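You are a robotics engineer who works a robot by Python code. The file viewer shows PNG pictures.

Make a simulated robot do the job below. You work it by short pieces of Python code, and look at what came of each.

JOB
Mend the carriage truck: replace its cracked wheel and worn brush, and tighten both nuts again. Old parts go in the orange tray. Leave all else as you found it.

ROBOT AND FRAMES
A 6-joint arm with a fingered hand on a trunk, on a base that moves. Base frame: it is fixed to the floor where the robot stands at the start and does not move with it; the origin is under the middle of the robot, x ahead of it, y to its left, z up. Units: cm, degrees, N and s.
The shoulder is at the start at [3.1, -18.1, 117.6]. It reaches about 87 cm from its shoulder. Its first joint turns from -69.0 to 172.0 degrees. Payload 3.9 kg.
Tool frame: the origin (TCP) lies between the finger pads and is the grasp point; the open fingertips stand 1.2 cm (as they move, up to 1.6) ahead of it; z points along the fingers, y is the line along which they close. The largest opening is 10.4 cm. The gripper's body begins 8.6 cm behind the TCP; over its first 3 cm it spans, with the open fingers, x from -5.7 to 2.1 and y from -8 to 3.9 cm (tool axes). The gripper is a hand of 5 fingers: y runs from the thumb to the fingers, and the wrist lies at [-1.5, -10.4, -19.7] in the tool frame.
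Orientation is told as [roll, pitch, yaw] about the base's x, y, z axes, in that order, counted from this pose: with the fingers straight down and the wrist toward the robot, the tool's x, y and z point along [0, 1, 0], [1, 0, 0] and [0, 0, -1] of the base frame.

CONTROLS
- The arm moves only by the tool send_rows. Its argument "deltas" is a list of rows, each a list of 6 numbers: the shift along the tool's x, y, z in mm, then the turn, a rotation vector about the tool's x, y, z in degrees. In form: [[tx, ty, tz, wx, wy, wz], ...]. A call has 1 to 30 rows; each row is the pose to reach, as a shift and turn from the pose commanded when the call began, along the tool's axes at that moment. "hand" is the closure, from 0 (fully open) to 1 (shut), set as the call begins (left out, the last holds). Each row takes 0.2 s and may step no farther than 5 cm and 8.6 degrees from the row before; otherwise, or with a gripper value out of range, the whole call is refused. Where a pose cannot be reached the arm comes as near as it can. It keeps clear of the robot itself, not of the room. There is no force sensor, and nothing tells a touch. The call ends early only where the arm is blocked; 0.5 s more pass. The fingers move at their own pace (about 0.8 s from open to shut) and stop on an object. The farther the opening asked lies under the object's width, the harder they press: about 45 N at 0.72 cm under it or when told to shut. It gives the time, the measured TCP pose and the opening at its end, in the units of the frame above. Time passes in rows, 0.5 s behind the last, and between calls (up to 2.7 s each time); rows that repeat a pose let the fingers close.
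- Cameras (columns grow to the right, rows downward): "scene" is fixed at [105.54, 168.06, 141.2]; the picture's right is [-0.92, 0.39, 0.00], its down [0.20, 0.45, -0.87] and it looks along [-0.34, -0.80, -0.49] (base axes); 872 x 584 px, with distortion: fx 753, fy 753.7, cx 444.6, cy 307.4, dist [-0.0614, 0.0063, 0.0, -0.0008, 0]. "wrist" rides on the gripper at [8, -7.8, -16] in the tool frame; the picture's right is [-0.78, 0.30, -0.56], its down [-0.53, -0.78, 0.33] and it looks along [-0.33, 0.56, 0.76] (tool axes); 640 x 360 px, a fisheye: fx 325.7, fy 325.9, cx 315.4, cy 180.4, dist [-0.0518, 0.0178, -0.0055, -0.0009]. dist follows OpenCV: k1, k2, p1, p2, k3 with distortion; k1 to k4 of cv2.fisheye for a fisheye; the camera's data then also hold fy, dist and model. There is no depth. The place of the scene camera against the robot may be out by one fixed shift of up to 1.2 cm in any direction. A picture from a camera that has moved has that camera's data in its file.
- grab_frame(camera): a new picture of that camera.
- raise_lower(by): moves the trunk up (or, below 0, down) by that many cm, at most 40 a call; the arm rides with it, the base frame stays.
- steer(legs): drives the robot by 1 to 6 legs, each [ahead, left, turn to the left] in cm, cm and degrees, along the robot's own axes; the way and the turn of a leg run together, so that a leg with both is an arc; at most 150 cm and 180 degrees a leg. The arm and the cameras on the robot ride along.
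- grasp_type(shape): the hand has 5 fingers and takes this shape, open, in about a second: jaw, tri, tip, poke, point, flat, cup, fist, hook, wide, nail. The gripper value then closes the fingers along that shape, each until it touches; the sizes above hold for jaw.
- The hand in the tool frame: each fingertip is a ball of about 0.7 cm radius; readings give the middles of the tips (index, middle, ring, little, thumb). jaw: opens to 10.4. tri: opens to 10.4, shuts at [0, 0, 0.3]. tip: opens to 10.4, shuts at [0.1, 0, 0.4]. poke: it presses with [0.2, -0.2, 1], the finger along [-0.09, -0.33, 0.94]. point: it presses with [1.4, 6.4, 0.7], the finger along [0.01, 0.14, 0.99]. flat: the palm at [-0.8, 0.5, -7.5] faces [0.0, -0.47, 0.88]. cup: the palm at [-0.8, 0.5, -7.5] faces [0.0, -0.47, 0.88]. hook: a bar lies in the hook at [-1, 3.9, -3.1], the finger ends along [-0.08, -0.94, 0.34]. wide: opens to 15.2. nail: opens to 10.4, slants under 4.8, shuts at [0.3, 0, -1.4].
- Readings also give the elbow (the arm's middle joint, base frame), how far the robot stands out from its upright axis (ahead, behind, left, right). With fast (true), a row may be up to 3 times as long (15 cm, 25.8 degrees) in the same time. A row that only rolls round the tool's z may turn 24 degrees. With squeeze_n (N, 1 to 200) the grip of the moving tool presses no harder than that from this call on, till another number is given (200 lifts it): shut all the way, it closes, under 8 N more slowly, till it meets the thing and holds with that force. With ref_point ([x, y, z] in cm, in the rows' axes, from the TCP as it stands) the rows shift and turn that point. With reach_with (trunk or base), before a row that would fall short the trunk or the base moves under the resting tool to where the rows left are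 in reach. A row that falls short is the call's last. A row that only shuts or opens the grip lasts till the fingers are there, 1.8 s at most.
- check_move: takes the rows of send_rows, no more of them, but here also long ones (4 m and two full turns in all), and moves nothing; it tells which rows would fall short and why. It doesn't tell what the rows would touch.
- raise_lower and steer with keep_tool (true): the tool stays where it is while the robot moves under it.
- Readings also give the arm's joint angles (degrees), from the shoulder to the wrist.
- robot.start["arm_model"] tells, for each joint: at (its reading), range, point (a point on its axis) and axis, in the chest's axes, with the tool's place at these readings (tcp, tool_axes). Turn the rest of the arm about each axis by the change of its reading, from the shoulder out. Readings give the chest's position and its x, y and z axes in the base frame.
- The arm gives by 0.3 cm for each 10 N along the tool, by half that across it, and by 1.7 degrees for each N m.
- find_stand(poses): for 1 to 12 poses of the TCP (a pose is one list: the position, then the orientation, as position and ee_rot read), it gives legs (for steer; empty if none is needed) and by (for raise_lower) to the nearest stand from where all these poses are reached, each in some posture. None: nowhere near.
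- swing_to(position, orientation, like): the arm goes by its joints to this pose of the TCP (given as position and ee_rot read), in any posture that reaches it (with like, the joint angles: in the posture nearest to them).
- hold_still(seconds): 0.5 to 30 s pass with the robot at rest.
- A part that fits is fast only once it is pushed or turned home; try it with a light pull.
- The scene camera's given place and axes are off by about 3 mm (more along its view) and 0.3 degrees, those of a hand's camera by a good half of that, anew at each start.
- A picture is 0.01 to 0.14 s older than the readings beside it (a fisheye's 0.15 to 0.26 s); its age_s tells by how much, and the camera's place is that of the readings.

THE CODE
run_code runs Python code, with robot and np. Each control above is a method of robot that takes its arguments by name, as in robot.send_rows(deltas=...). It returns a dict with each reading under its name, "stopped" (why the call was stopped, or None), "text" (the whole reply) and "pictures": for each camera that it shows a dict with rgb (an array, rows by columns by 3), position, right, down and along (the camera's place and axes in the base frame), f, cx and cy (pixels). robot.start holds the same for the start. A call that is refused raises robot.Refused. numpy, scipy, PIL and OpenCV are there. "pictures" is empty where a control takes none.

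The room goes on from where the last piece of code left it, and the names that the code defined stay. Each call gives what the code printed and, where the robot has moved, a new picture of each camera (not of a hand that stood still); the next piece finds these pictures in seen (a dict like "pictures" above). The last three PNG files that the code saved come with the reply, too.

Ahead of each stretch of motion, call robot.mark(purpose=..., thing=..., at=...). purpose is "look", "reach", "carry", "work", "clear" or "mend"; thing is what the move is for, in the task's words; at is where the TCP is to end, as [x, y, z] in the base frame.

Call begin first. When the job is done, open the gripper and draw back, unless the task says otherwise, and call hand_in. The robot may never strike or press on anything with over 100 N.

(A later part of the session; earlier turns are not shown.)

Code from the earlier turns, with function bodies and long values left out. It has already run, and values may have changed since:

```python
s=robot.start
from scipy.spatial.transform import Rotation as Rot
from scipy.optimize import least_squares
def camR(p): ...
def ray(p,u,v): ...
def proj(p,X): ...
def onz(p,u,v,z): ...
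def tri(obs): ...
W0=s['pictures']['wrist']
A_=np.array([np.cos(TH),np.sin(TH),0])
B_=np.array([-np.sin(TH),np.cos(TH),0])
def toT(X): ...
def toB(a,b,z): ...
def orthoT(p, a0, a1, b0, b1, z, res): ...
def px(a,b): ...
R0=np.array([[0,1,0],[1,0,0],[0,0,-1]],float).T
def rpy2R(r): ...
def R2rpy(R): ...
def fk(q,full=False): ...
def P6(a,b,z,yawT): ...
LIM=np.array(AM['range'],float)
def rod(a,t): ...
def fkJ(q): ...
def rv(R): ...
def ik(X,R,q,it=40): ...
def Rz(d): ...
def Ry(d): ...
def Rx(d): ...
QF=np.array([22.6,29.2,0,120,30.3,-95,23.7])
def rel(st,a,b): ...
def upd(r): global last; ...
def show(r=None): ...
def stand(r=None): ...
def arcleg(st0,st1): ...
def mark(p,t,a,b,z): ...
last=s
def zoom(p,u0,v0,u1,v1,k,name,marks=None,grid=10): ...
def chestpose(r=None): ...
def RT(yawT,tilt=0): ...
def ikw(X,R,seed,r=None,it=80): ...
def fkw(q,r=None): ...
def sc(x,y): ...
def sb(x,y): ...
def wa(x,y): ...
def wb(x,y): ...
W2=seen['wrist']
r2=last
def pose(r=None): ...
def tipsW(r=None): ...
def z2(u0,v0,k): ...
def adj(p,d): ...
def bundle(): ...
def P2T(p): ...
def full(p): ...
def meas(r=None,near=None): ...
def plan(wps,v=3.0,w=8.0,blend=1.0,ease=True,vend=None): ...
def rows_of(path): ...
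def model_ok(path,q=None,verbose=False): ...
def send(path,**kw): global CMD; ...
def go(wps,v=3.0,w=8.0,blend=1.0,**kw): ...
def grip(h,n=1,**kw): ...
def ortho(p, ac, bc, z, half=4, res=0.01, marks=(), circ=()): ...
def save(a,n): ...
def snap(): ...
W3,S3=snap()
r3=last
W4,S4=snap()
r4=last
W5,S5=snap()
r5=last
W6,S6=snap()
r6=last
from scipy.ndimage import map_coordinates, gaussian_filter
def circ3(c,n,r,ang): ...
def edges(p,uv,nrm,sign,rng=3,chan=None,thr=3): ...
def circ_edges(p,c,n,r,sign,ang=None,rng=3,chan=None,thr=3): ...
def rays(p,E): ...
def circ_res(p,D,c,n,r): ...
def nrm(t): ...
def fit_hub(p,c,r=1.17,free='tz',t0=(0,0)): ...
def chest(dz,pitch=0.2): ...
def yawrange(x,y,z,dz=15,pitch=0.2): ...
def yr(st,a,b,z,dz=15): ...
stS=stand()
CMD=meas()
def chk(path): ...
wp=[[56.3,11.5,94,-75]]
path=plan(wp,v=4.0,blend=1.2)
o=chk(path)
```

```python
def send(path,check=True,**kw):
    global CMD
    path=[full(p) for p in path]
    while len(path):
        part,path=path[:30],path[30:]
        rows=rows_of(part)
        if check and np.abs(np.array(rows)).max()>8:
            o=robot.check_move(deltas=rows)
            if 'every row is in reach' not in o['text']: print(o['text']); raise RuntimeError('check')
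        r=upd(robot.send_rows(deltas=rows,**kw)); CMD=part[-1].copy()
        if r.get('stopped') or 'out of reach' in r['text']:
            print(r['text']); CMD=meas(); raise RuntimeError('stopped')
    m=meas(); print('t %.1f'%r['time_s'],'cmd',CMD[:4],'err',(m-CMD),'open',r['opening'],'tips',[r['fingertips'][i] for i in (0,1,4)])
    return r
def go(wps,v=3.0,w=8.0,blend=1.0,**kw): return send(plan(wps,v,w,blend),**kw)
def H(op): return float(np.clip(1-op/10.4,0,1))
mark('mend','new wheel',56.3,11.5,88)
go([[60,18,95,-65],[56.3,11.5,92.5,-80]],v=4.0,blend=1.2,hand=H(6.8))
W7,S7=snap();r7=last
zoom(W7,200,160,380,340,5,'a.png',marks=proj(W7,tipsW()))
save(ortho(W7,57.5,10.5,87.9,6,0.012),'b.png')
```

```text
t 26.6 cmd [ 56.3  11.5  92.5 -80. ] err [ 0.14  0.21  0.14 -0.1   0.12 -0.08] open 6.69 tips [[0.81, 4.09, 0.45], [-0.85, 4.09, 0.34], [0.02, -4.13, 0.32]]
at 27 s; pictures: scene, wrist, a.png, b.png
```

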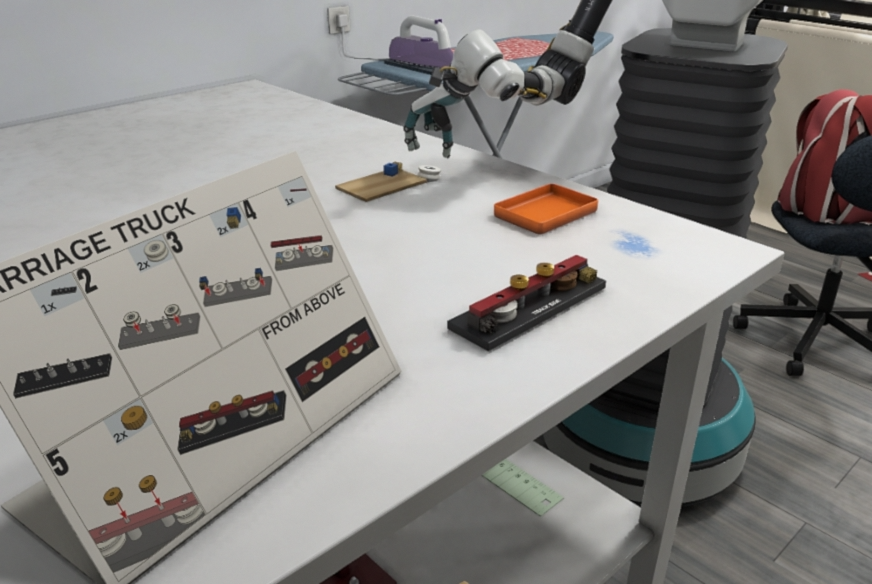

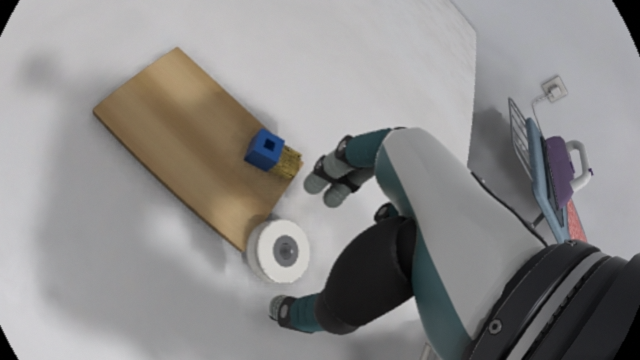

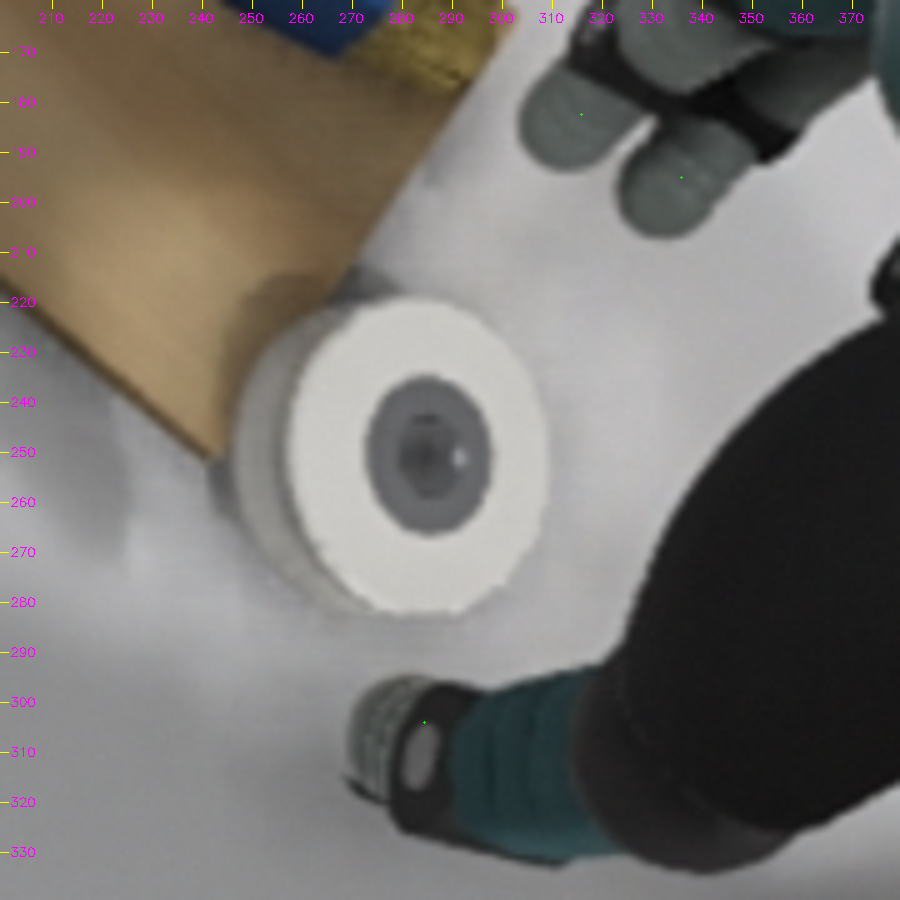

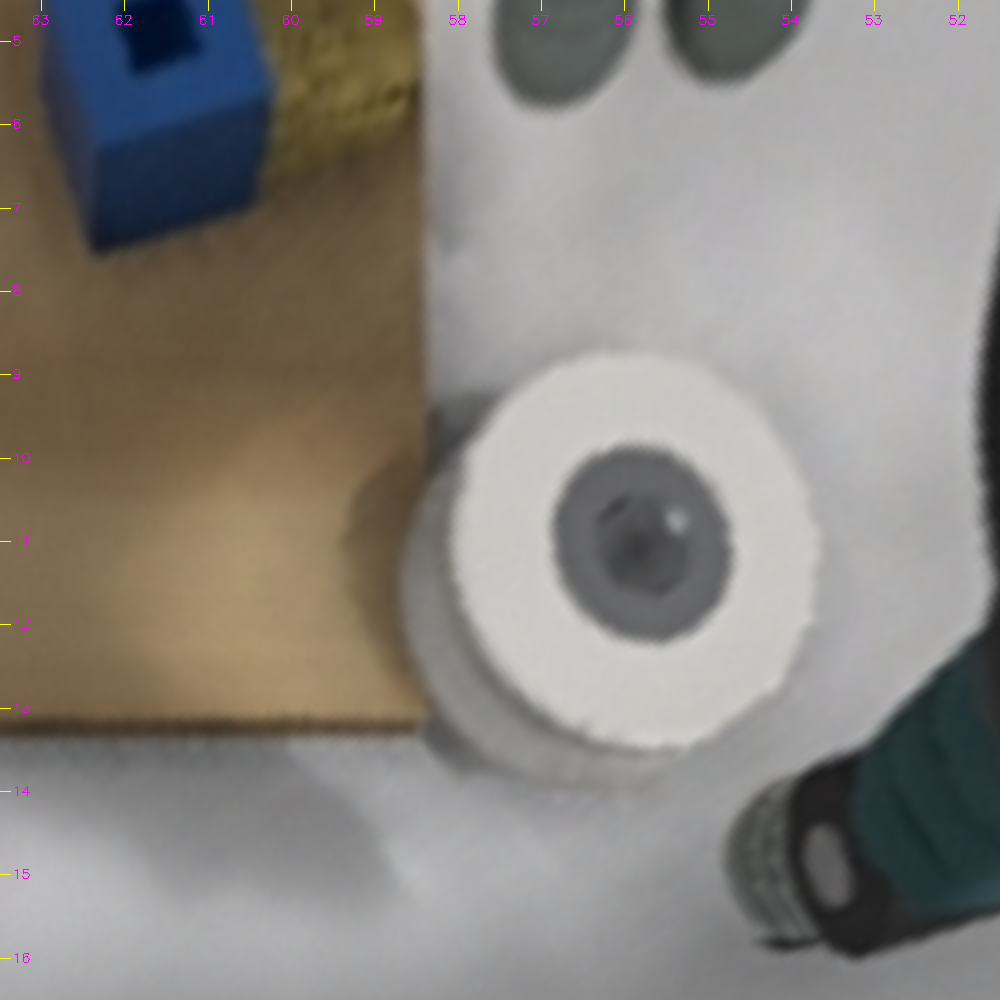

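```python
PAIRS=[(W0,s),(W2,r2),(W3,r3),(W4,r4),(W5,r5),(W6,r6),(W7,r7)]
def mountstats():
    M=[]
    for p,r in PAIRS:
        X,R=pose(r);M.append(np.r_[R.T@(p['position']-X),(R.T@camR(p).T).T.ravel()])
    return np.array(M)
M=mountstats();print(M[:,:3],M[:,:3].mean(0),M[:,:3].std(0));print(M[:,3:].mean(0).round(4).tolist(),M[:,3:].std(0).round(4).tolist())
c,t,r,e,n=fit_hub(W7,onz(W7,285.3,250.3,88.0),r=1.185);print(toT(c),np.degrees(t),e,n)
for rr in (2.3,):
    E=circ_edges(W7,c,nrm(t),rr,-1,rng=3);D=rays(W7,E);print(np.median(circ_res(W7,D,c,nrm(t),0)),len(E))
# with the scene ray for depth
print([toT(x) for x in [tri([(W7,285.3,250.3),(S7,325+945/9-.5,140+252/9-.5)])[0]]])
zoom(W7,80,35,320,265,5,'a.png')
```

```text
[[  8.1   -7.6  -15.82]
 [  8.17  -7.68 -16.03]
 [  8.21  -7.76 -15.92]
 [  8.16  -7.8  -15.81]
 [  8.19  -7.8  -16.  ]
 [  8.17  -7.72 -16.09]
 [  8.03  -7.77 -15.93]] [  8.15  -7.73 -15.94] [0.06 0.07 0.1 ]
[-0.7758, 0.2969, -0.5568, -0.5358, -0.776, 0.3327, -0.3333, 0.5564, 0.7611] [0.0004, 0.0009, 0.0008, 0.0004, 0.0004, 0.0009, 0.0009, 0.0009, 0.0008]
[55.75 10.99 87.8 ] [-11.34  -0.32] 0.009290381023748776 60
2.3634902121889048 60
[array([55.73, 11.03, 87.8 ])]
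at 27 s; pictures: a.png
```

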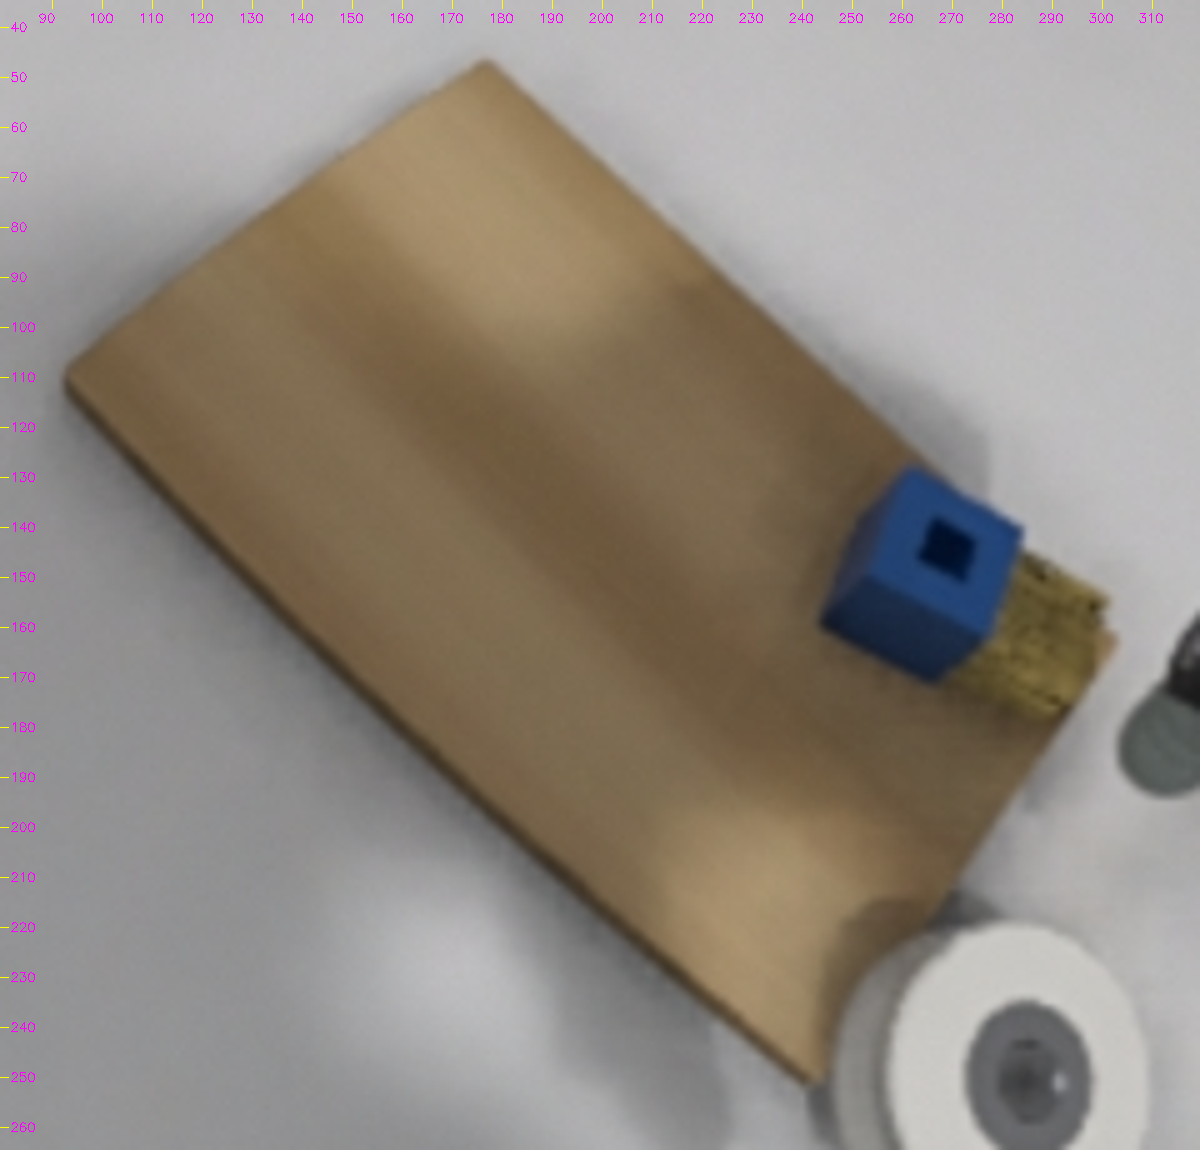

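```python
MP=M[:,:3].mean(0); MR=M[:,3:].mean(0).reshape(3,3); U,_,Vt=np.linalg.svd(MR); MR=U@Vt
def camTCP(p):
    C=camR(p);U,_,Vt=np.linalg.svd(C);C=U@Vt; R=C.T@MR; return np.array(p['position'])-R@MP,R
def cmeas(p):
    X,R=camTCP(p); e=Rot.from_matrix(Rz(-19.5)@R@R0.T).as_euler('XYZ',degrees=True); y=e[2]+360*round((CMD[3]-e[2])/360)
    return np.r_[toT(X),y,e[0],e[1]]
print(cmeas(W7)-CMD, meas()-CMD)
CMD=CMD+(0.7*(cmeas(W7)-CMD)+0.3*(meas()-CMD))
mark('mend','new wheel',55.75,11.0,87.8)
go([[55.3,11.0,90.3,-88,0,-10],[55.75,11.0,87.85,-88,0,-10]],v=[1.6,1.0],w=5,blend=0.8)
W8,S8=snap();r8=last;PAIRS.append((W8,r8));print(cmeas(W8)-CMD)
def inhand(p,c,n=None):
    X,R=camTCP(p); return (R.T@(c-X)) if n is None else (R.T@(c-X),R.T@n)
c,t,r,e,n=fit_hub(W8,toB(55.75,11,87.8),r=1.185,t0=(-.19,0));print(toT(c),np.degrees(t),e,n,inhand(W8,c,nrm(t)))
zoom(W8,230,160,390,320,6,'a.png',marks=proj(W8,tipsW()))
```

```text
[ 0.04  0.23  0.12 -0.05  0.15 -0.15] [ 0.14  0.21  0.14 -0.1   0.12 -0.08]
t 28.3 cmd [ 55.75  11.    87.85 -88.  ] err [ 0.06 -0.42 -0.07  0.13 -0.04  0.29] open 6.69 tips [[0.81, 4.09, 0.45], [-0.85, 4.09, 0.34], [0.02, -4.13, 0.32]]
[ 0.04 -0.36 -0.1  -0.08 -0.04  0.18]
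[56.04 11.08 87.7 ] [-10.91  -0.41] 0.00841724075075543 60 (array([ 0.25, -0.43,  0.09]), array([-0.02,  0.01, -1.  ]))
at 28 s; pictures: scene, wrist, a.png
```

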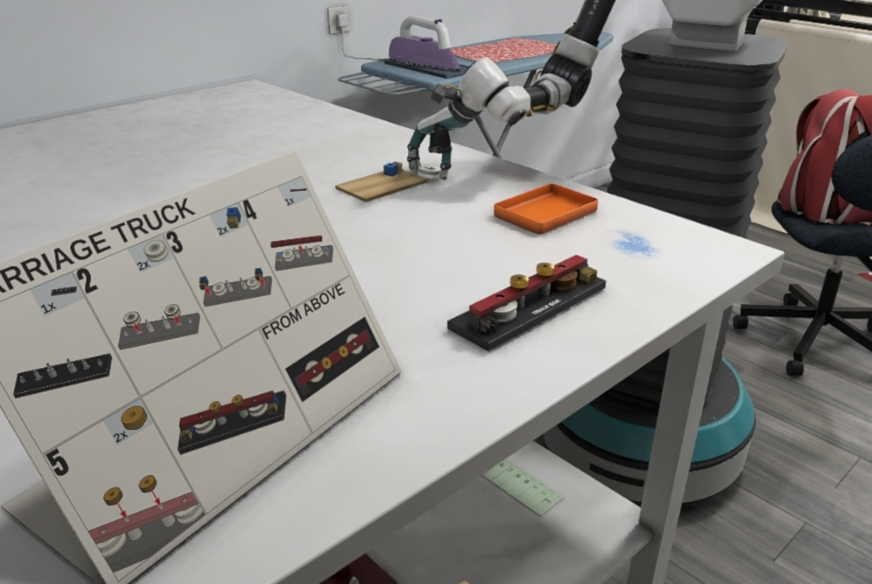

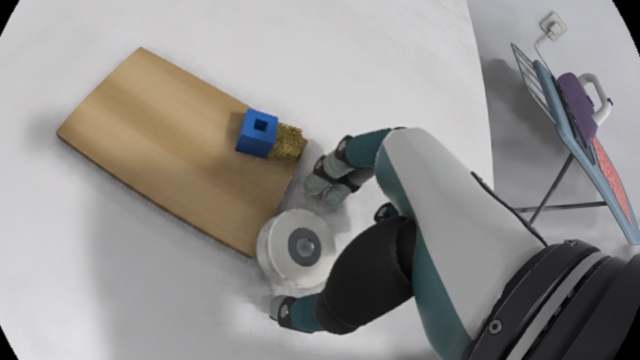

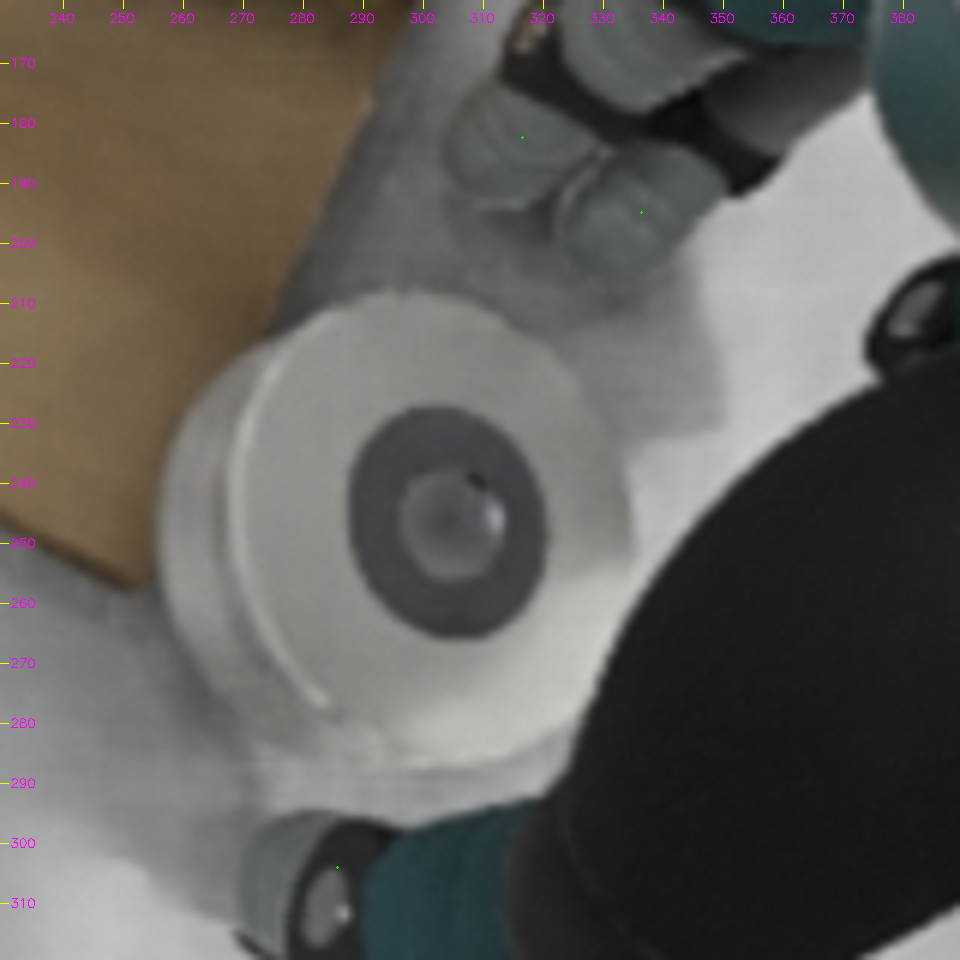

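```python
def toolcam(p):
    q=dict(p);q['position']=MP;q['right'],q['down'],q['along']=MR;return q
def fit_ball(p,uv,r0,ang,sign=0):
    c=np.array(uv,float);r=r0
    for it in range(3):
        a=np.radians(ang);n=np.stack([np.cos(a),np.sin(a)],1);E,ok=edges(p,c+r*n,n,sign,rng=2.5);E=E[ok]
        o=least_squares(lambda x:np.linalg.norm(E-x[:2],axis=1)-x[2],np.r_[c,r],loss='soft_l1',f_scale=.3);c=o.x[:2];r=o.x[2]
    return c,r
TC=toolcam(W7)
for uv,y in (((313,184.3),4.09),((332.5,197.3),4.09)):
    c,r=fit_ball(W7,uv,9.7,np.arange(60,230,8),+1);o,d=ray(TC,*c)
    print(c,r,[(o+d*(yy-o[1])/d[1],round((yy-o[1])/d[1]*r/325.7,2)) for yy in (y,y-.2)])
for uv,y in (((321.5,164.3),5.76),((340,177.5),5.9)):
    c,r=fit_ball(W2,uv,9,np.arange(60,230,8),+1);o,d=ray(TC,*c)
    print(c,r,[(o+d*(yy-o[1])/d[1],round((yy-o[1])/d[1]*r/325.7,2)) for yy in (y,y-.2)])
# board corners by line fits
def line_edges(p,P,Q,sign,inside,chan,t0=.1,t1=.9,n=25,rng=3.5):
    t=np.linspace(t0,t1,n)[:,None];X=P+(Q-P)*t;uv=proj(p,X);tg=proj(p,X+(Q-P)*.001)-uv
    nr=np.stack([tg[:,1],-tg[:,0]],1);nr/=np.linalg.norm(nr,axis=1)[:,None]
    nr*=-np.sign((nr*(proj(p,X+(inside-X)*.02)-uv)).sum(1))[:,None]
    m=(uv[:,0]>5)&(uv[:,0]<634)&(uv[:,1]>5)&(uv[:,1]<354)|(p['model']!='fisheye')
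    e,ok=edges(p,uv[m],nr[m],sign,rng,chan); return e[ok]
for zb in (86.2,86.4):
  for nm,p in (('W2',W2),('W3',W3),('W4',W4),('W5',W5),('W7',W7),('W8',W8)):
    out=[]
    for P,Q,k in (((74.2,2.7),(74.2,12.9),0),((74.2,2.7),(70,2.7),1),((58.2,3),(58.2,8.5),0)):
        if k==0 and P[0]<60 and nm not in('W7','W8'): continue
        E=line_edges(p,toB(*P,zb),toB(*Q,zb),+1,toB(66,8,zb),[0,0,1],rng=5)
        out.append(np.median([toT(onz(p,*e,zb))[k] for e in E]) if len(E) else np.nan)
    print(zb,nm,np.array(out))
```

```text
[313.03 184.08] 9.963825732952229 [(array([0.91, 4.09, 0.72]), np.float64(0.66)), (array([1.04, 3.89, 0.44]), np.float64(0.65))]
[332.45 197.69] 9.830877524465938 [(array([-0.82,  4.09,  0.75]), np.float64(0.67)), (array([-0.67,  3.89,  0.47]), np.float64(0.66))]
[321.48 164.29] 9.5039881968261 [(array([0.93, 5.76, 0.56]), np.float64(0.66)), (array([1.03, 5.56, 0.31]), np.float64(0.65))]
[339.07 177.84] 8.900260791094134 [(array([-0.85,  5.9 ,  0.81]), np.float64(0.64)), (array([-0.72,  5.7 ,  0.57]), np.float64(0.63))]
86.2 W2 [74.29  2.7 ]
86.2 W3 [74.26  2.75]
86.2 W4 [74.16  2.73]
86.2 W5 [74.31  2.76]
86.2 W7 [74.18  2.45 58.03]
86.2 W8 [74.37  2.76 58.38]
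86.4 W2 [74.25  2.81]
86.4 W3 [74.22  2.91]
86.4 W4 [74.12  2.93]
86.4 W5 [74.28  2.92]
86.4 W7 [74.08  2.61 58.08]
86.4 W8 [74.22  2.93 58.42]
at 28 s; pictures: none, as the robot has not moved
```

```python
o=robot.grab_frame(camera='wrist');print(o['text']);W9=o['pictures']['wrist']
print(cmeas(W8)-CMD,cmeas(seen['wrist'])-CMD,cmeas(W9)-CMD,W8['age_s'],W9['age_s'])
c,t,r,e,n=fit_hub(W9,toB(55.9,11,87.8),r=1.185,t0=(-.19,0));print(toT(c),np.degrees(t),e,n,inhand(W9,c,nrm(t)))
```

```text
taken
[ 0.04 -0.36 -0.1  -0.08 -0.04  0.18] [ 0.04 -0.36 -0.1  -0.08 -0.04  0.18] [ 0.04 -0.36 -0.1  -0.08 -0.04  0.18] 0.208 0.208
[56.04 11.09 87.71] [-10.98  -0.46] 0.00782808801120416 60 (array([ 0.26, -0.44,  0.08]), array([-0.02,  0.01, -1.  ]))
at 28 s; pictures: none, as the robot has not moved
```

```python
p=CMD+[0.25,0.40,-0.05,0,0,0]
send([p,p])
grip(H(3.6),squeeze_n=14)
def look():
    w,sn=snap();PAIRS.append((w,last));return w,sn
W10,S10=look()
c,t,r,e,n=fit_hub(W10,toB(56.05,11.05,87.7),r=1.185,t0=(-.19,0));print(toT(c),np.degrees(t),e,n,inhand(W10,c,nrm(t)))
zoom(W10,230,160,390,320,6,'a.png',marks=proj(W10,tipsW()))
zoom(S10,385,110,480,200,9,'b.png',marks=proj(S10,tipsW()))
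```

```text
t 29.0 cmd [ 56.   11.4  87.8 -88. ] err [-0.01 -0.33  0.05  0.13 -0.04  0.29] open 6.69 tips [[0.81, 4.09, 0.45], [-0.85, 4.09, 0.34], [0.02, -4.13, 0.32]]
t 30.4 cmd [ 56.   11.4  87.8 -88. ] err [-0.04 -0.38  0.02  0.13 -0.04  0.29] open 4.11 tips [[0.93, 2.69, 0.29], [-0.91, 2.78, 0.39], [0.14, -2.82, 0.36]]
[55.94 11.08 87.94] [-12.31   0.48] 0.00524131833002469 60 (array([-0.06,  0.06, -0.17]), array([-0.04, -0.01, -1.  ]))
at 30 s; pictures: scene, wrist, a.png, b.png
```

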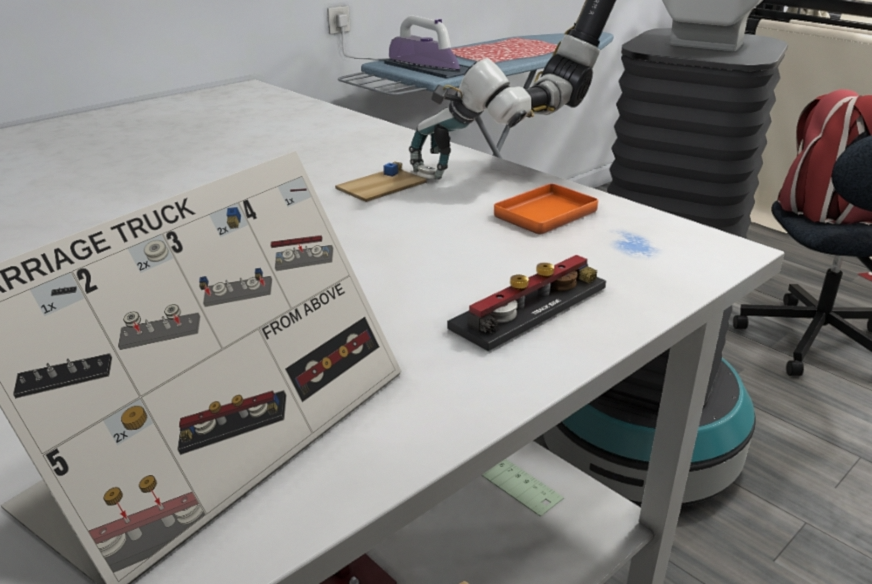

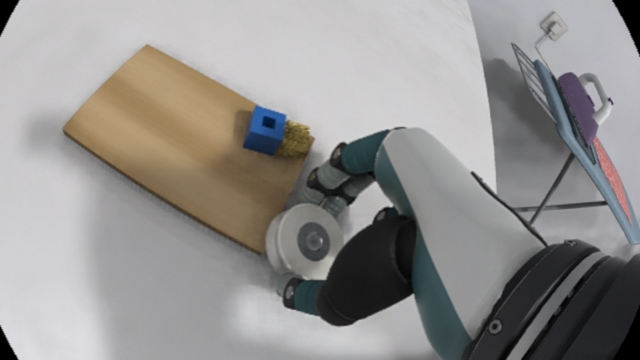

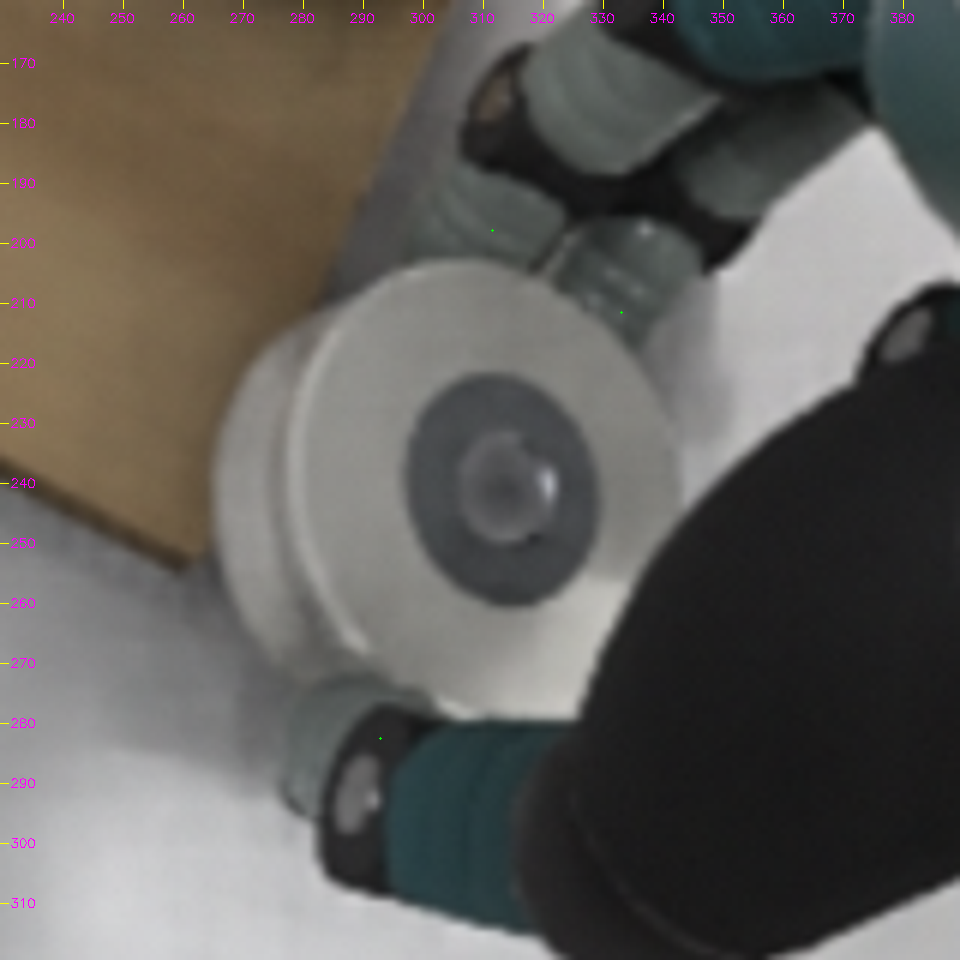

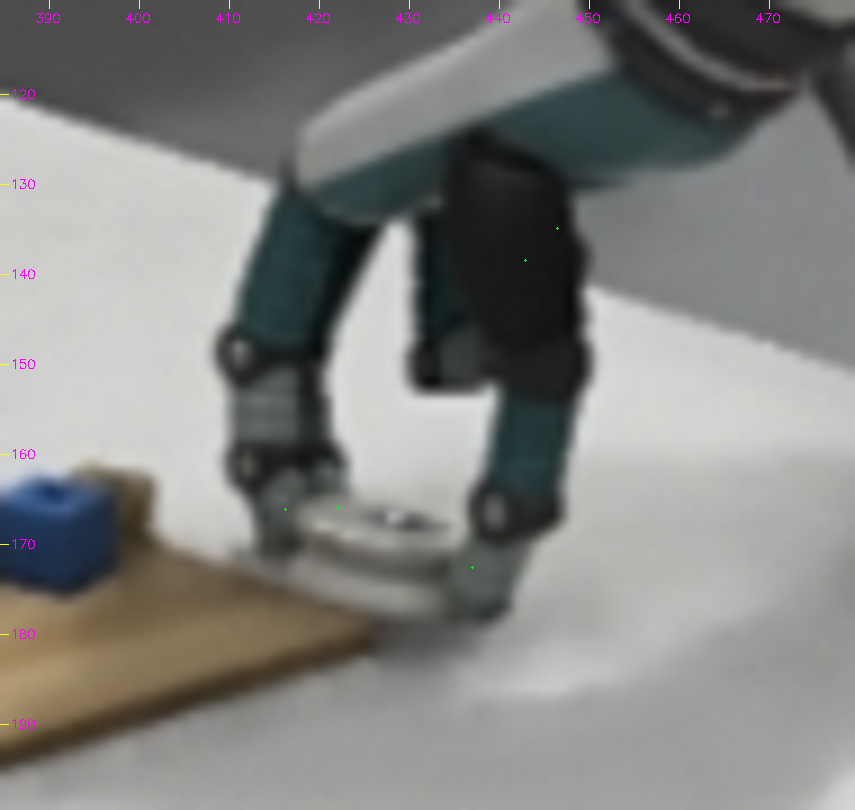

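```python
CMD[1]-=0.3
mark('carry','new wheel',68,41,87.4)
go([[55.8,11.4,89.5,-88,0,-8],[57.5,14,91.5,-80,0,0]],v=[1.0,1.5],w=5,blend=0.8)
def wheel_in_hand(p):
    X,R=camTCP(p);c,t,r,e,n=fit_hub(p,X+R@np.array([0,0,-.15]),r=1.185,t0=(-R[:,2]@A_,-R[:,2]@B_));print('wheel',toT(c),np.degrees(t),round(e,3),n,inhand(p,c,nrm(t)));return c,t
W11,S11=look();c,t=wheel_in_hand(W11)
ih=inhand(W11,c)
if abs(ih[0])<0.25 and 3.8<last['opening']<4.4:
    go([[67.5,36,91.5,-30],[68,41,90.5,-15],[68,41,88.0,-15]],v=[3.0,2.5,1.5],blend=1.2)
    W12,S12=look();c,t=wheel_in_hand(W12)
    u,v=proj(S12,pose()[0])[0].astype(int)
    zoom(S12,u-60,v-60,u+60,v+40,8,'b.png',marks=proj(S12,tipsW()))
```

```text
t 32.1 cmd [ 57.5  14.   91.5 -80. ] err [ 0.1   0.1  -0.02  0.   -0.27  0.36] open 4.11 tips [[0.93, 2.69, 0.29], [-0.91, 2.78, 0.39], [0.14, -2.82, 0.36]]
wheel [57.5  14.26 91.6 ] [-1.45  0.26] 0.008 60 (array([-0.06,  0.04, -0.15]), array([-0.03, -0.01, -1.  ]))
t 35.4 cmd [ 68.  41.  88. -15.] err [ 0.06  0.34  0.03  0.1  -0.02  0.32] open 3.92 tips [[0.9, 2.72, 0.5], [-0.85, 2.82, 0.38], [0.04, -2.85, 0.33]]
wheel [68.05 41.03 88.09] [ 1.06 -2.27] 0.008 35 (array([-0.07, -0.03, -0.2 ]), array([-0.03,  0.02, -1.  ]))
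at 35 s; pictures: scene, wrist, b.png
```

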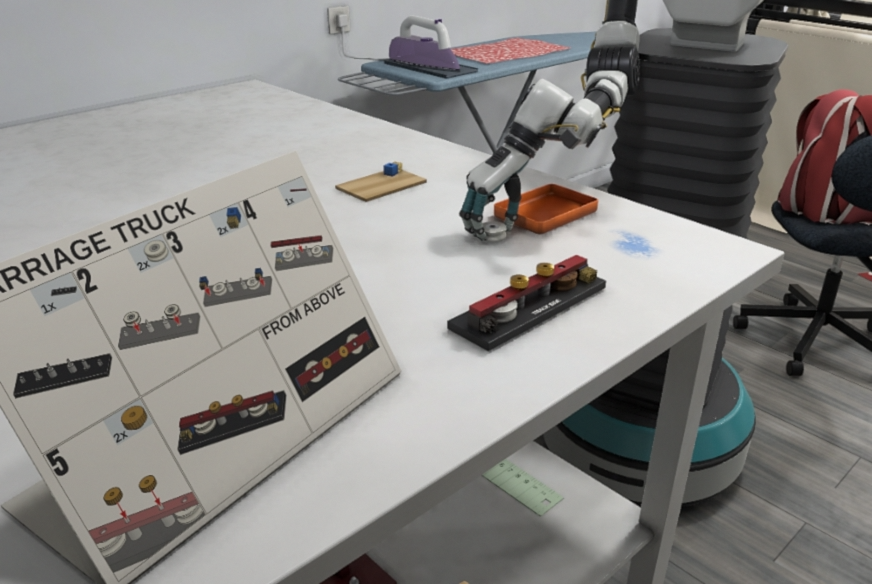

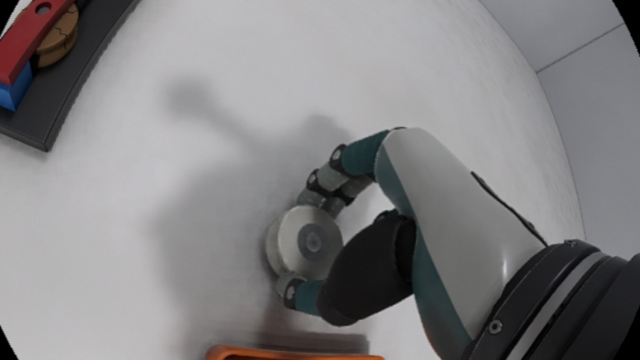

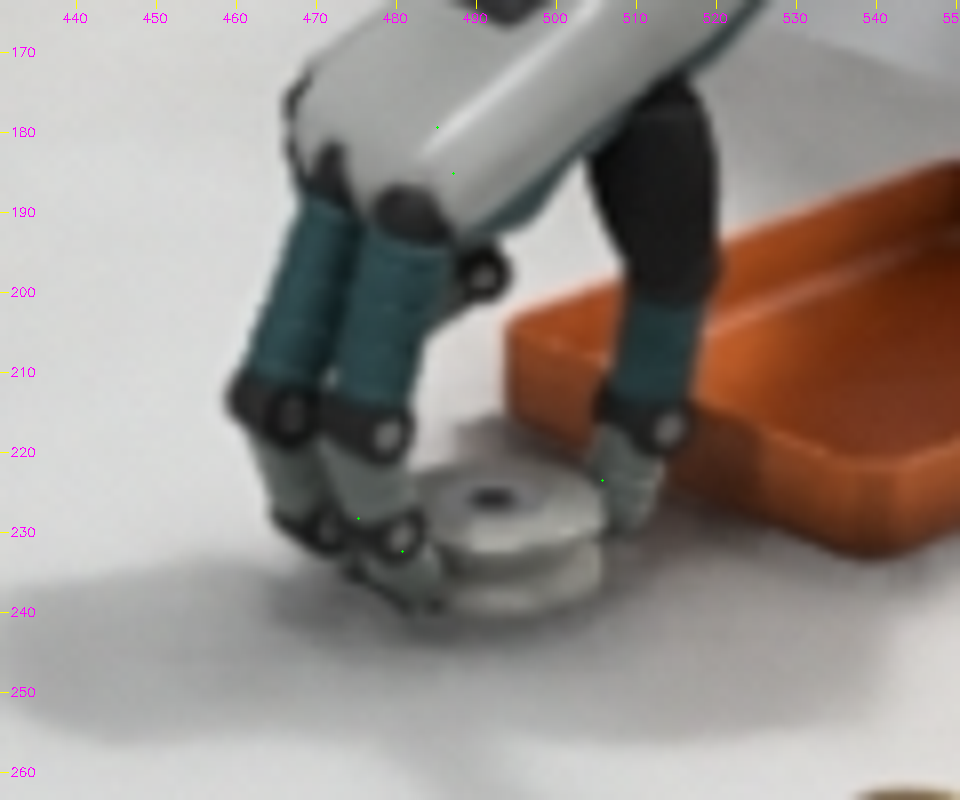

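```python
CMD[1]+=0.15
p=full([68,40.85,87.33,-15]); send([(CMD+p)/2,p])
mark('clear','new wheel',68,41,92)
grip(H(6.2))
mark('reach','new brush',61.7,5.4,88.2)
go([[68,40.85,92.5,-15],[63,12,93.5,-65],[61.7,5.5,91.2,-73.2]],v=[2.0,4.0,2.5],blend=1.2)
W13,S13=look()
zoom(W13,220,160,380,320,6,'a.png',marks=proj(W13,tipsW()))
save(ortho(W13,61.7,5.4,88.35,4,0.008),'b.png')
zoom(S13,455,200,535,260,10,'c.png');print(cmeas(W13)-CMD)
```

```text
t 36.4 cmd [ 68.    40.85  87.33 -15.  ] err [-0.07  0.04 -0.02  0.   -0.04  0.22] open 3.88 tips [[0.9, 2.72, 0.5], [-0.85, 2.82, 0.38], [0.04, -2.85, 0.33]]
t 37.9 cmd [ 68.    40.85  87.33 -15.  ] err [-0.08  0.    0.05  0.   -0.02  0.32] open 6.22 tips [[0.93, 3.8, 0.47], [-0.86, 3.88, 0.46], [0.0, -3.91, 0.31]]
t 41.6 cmd [ 61.7   5.5  91.2 -73.2] err [-0.02  0.03 -0.08  0.    0.04  0.22] open 6.22 tips [[0.93, 3.8, 0.47], [-0.86, 3.88, 0.46], [0.0, -3.91, 0.31]]
[ 0.02  0.06 -0.09 -0.15  0.07  0.21]
at 42 s; pictures: scene, wrist, a.png, b.png, c.png
```

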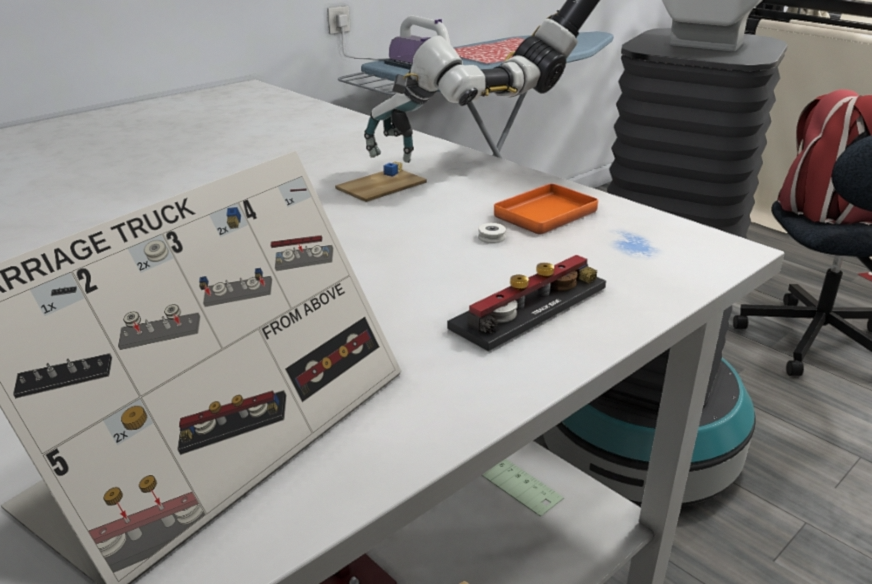

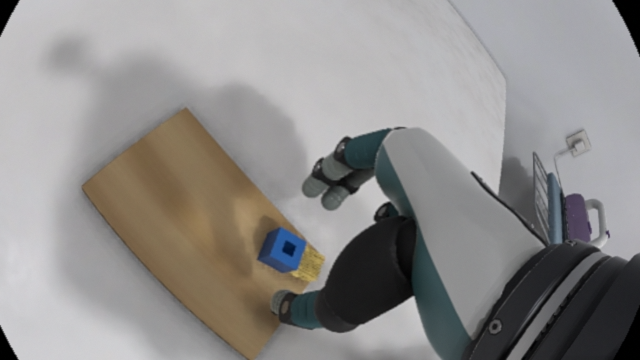

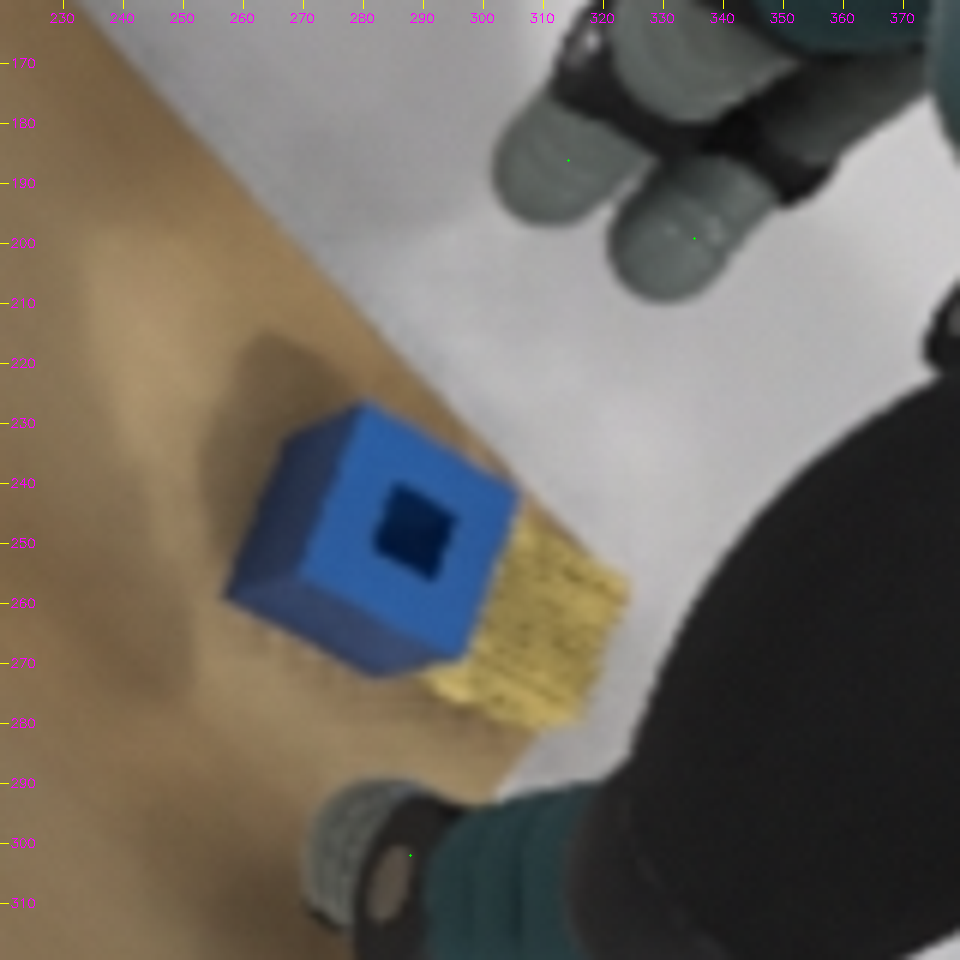

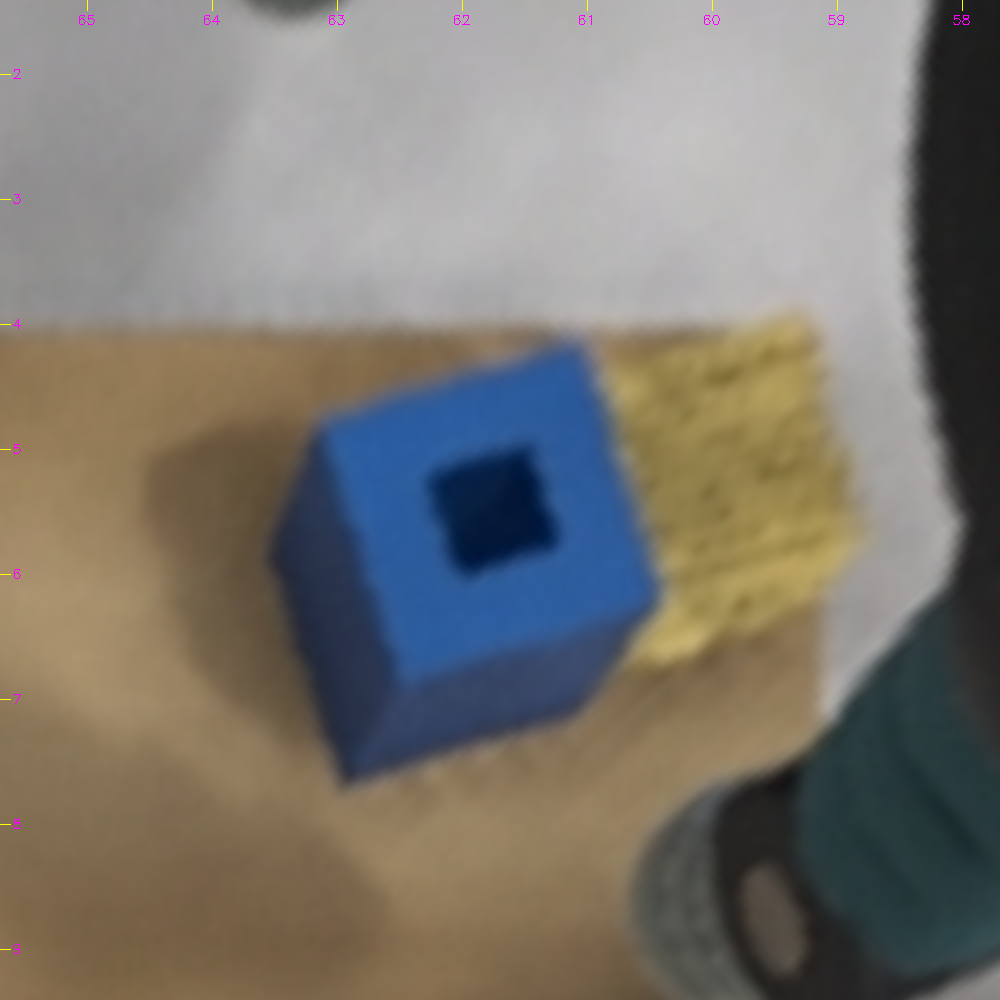

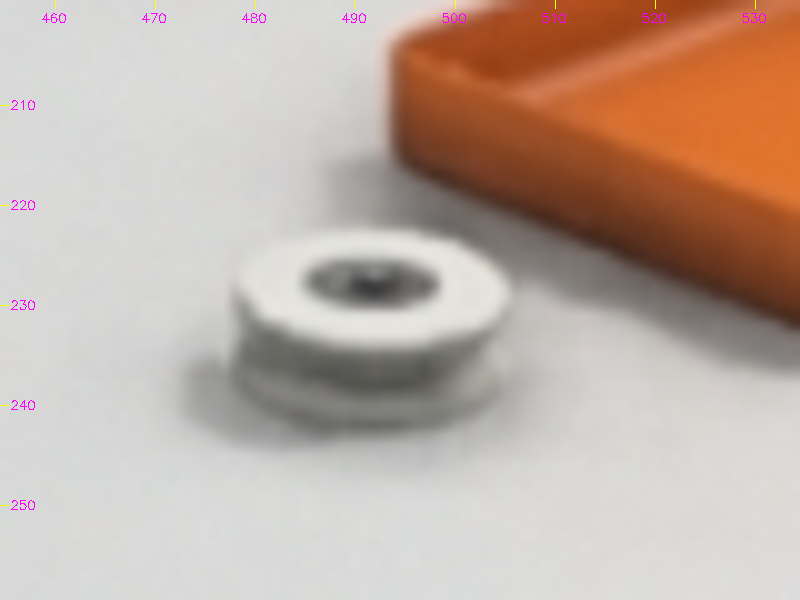

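```python
def fit_block(p,c,yaw,t=(0,0),free=(0,1,2,3),S=1.1,hs=0.45,hgt=2.0,show=None,chan=(-.5,0,1.0),skip=()):
    # c: top centre (base frame); yaw: bristle direction in table axes
    x=np.r_[toT(c),yaw,t].astype(float)
    def geo(x):
        Rb=Rz(19.5)@Rx(x[4])@Ry(x[5])@Rz(x[3]);c=toB(*x[:3]);L=[]
        sq=[(1,1),(-1,1),(-1,-1),(1,-1)]
        for i in range(4):
            a,b=np.array(sq[i],float),np.array(sq[(i+1)%4],float);m=(a+b)/2
            nb=Rb@np.r_[m,0];vis=nb@(np.array(p['position'])-(c+nb*S))>0
            L.append((c+Rb@np.r_[a*S,0],c+Rb@np.r_[b*S,0],-1,c,'o%d'%i))
            L.append((c+Rb@np.r_[a*hs,0],c+Rb@np.r_[b*hs,0],+1,c,'h%d'%i))
            if vis and i!=3: L.append((c+Rb@np.r_[a*S,-hgt],c+Rb@np.r_[b*S,-hgt],-1,c,'b%d'%i))
        return [l for l in L if l[4] not in skip]
    for it in range(3):
        L=geo(x);ED={l[4]:line_edges(p,l[0],l[1],l[2],l[3],chan,.2,.8,10 if l[4][0]!='h' else 5,rng=3.5 if it==0 else 2) for l in L}
        DD={k:rays(p,E) for k,E in ED.items() if len(E)}
        def f(y):
            xx=x.copy();xx[list(free)]=y;r=[];o=np.array(p['position'])
            for P,Q,_,_,k in geo(xx):
                if k in DD: n=np.cross(P-o,Q-o);n/=np.linalg.norm(n);r.append(DD[k]@n*p['f'])
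            return np.concatenate(r)
        o=least_squares(f,x[list(free)],loss='soft_l1',f_scale=.3);x[list(free)]=o.x
    if show:
        pts=np.vstack([proj(p,P+(Q-P)*np.linspace(0,1,15)[:,None]) for P,Q,_,_,_ in geo(x)]);u,v=proj(p,toB(*x[:3]))[0].astype(int)
        zoom(p,u-50,v-45,u+50,v+45,9,show,marks=pts)
    return x,np.std(o.fun),len(o.fun)
x,e,n=fit_block(W13,toB(61.75,5.5,88.35),198,show='c.png');print(x,e,n)
x2,e,n=fit_block(W13,toB(61.75,5.5,88.33),198,free=(0,1,3));print(x2,e,n)
d=cmeas(W13)-CMD
go([[x2[0]-d[0],x2[1]-d[1],88.3,x2[3]-270-d[3]]],v=1.3,blend=.6,hand=H(4.2))
W14,S14=look();x,e,n=fit_block(W14,toB(*x2[:3]),x2[3],free=(0,1,3),show='a.png');print(x,e,n,inhand(W14,toB(*x[:3])),cmeas(W14))
```

```text
[ 61.76   5.5   88.38 196.92   0.     0.  ] 0.3718575574534412 80
[ 61.75   5.47  88.33 196.86   0.     0.  ] 0.3725901839166231 80
t 42.8 cmd [ 61.72   5.42  88.3  -73.  ] err [ 0.07 -0.06  0.03 -0.2   0.01  0.32] open 4.11 tips [[0.93, 2.83, 0.37], [-0.94, 2.79, 0.43], [-0.04, -2.82, 0.29]]
[ 61.68   5.52  88.33 197.76   0.     0.  ] 0.47041193995187536 80 [-0.06 -0.   -0.12] [ 61.74   5.53  88.21 -73.27   0.03   0.36]
at 43 s; pictures: scene, wrist, c.png, a.png
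```

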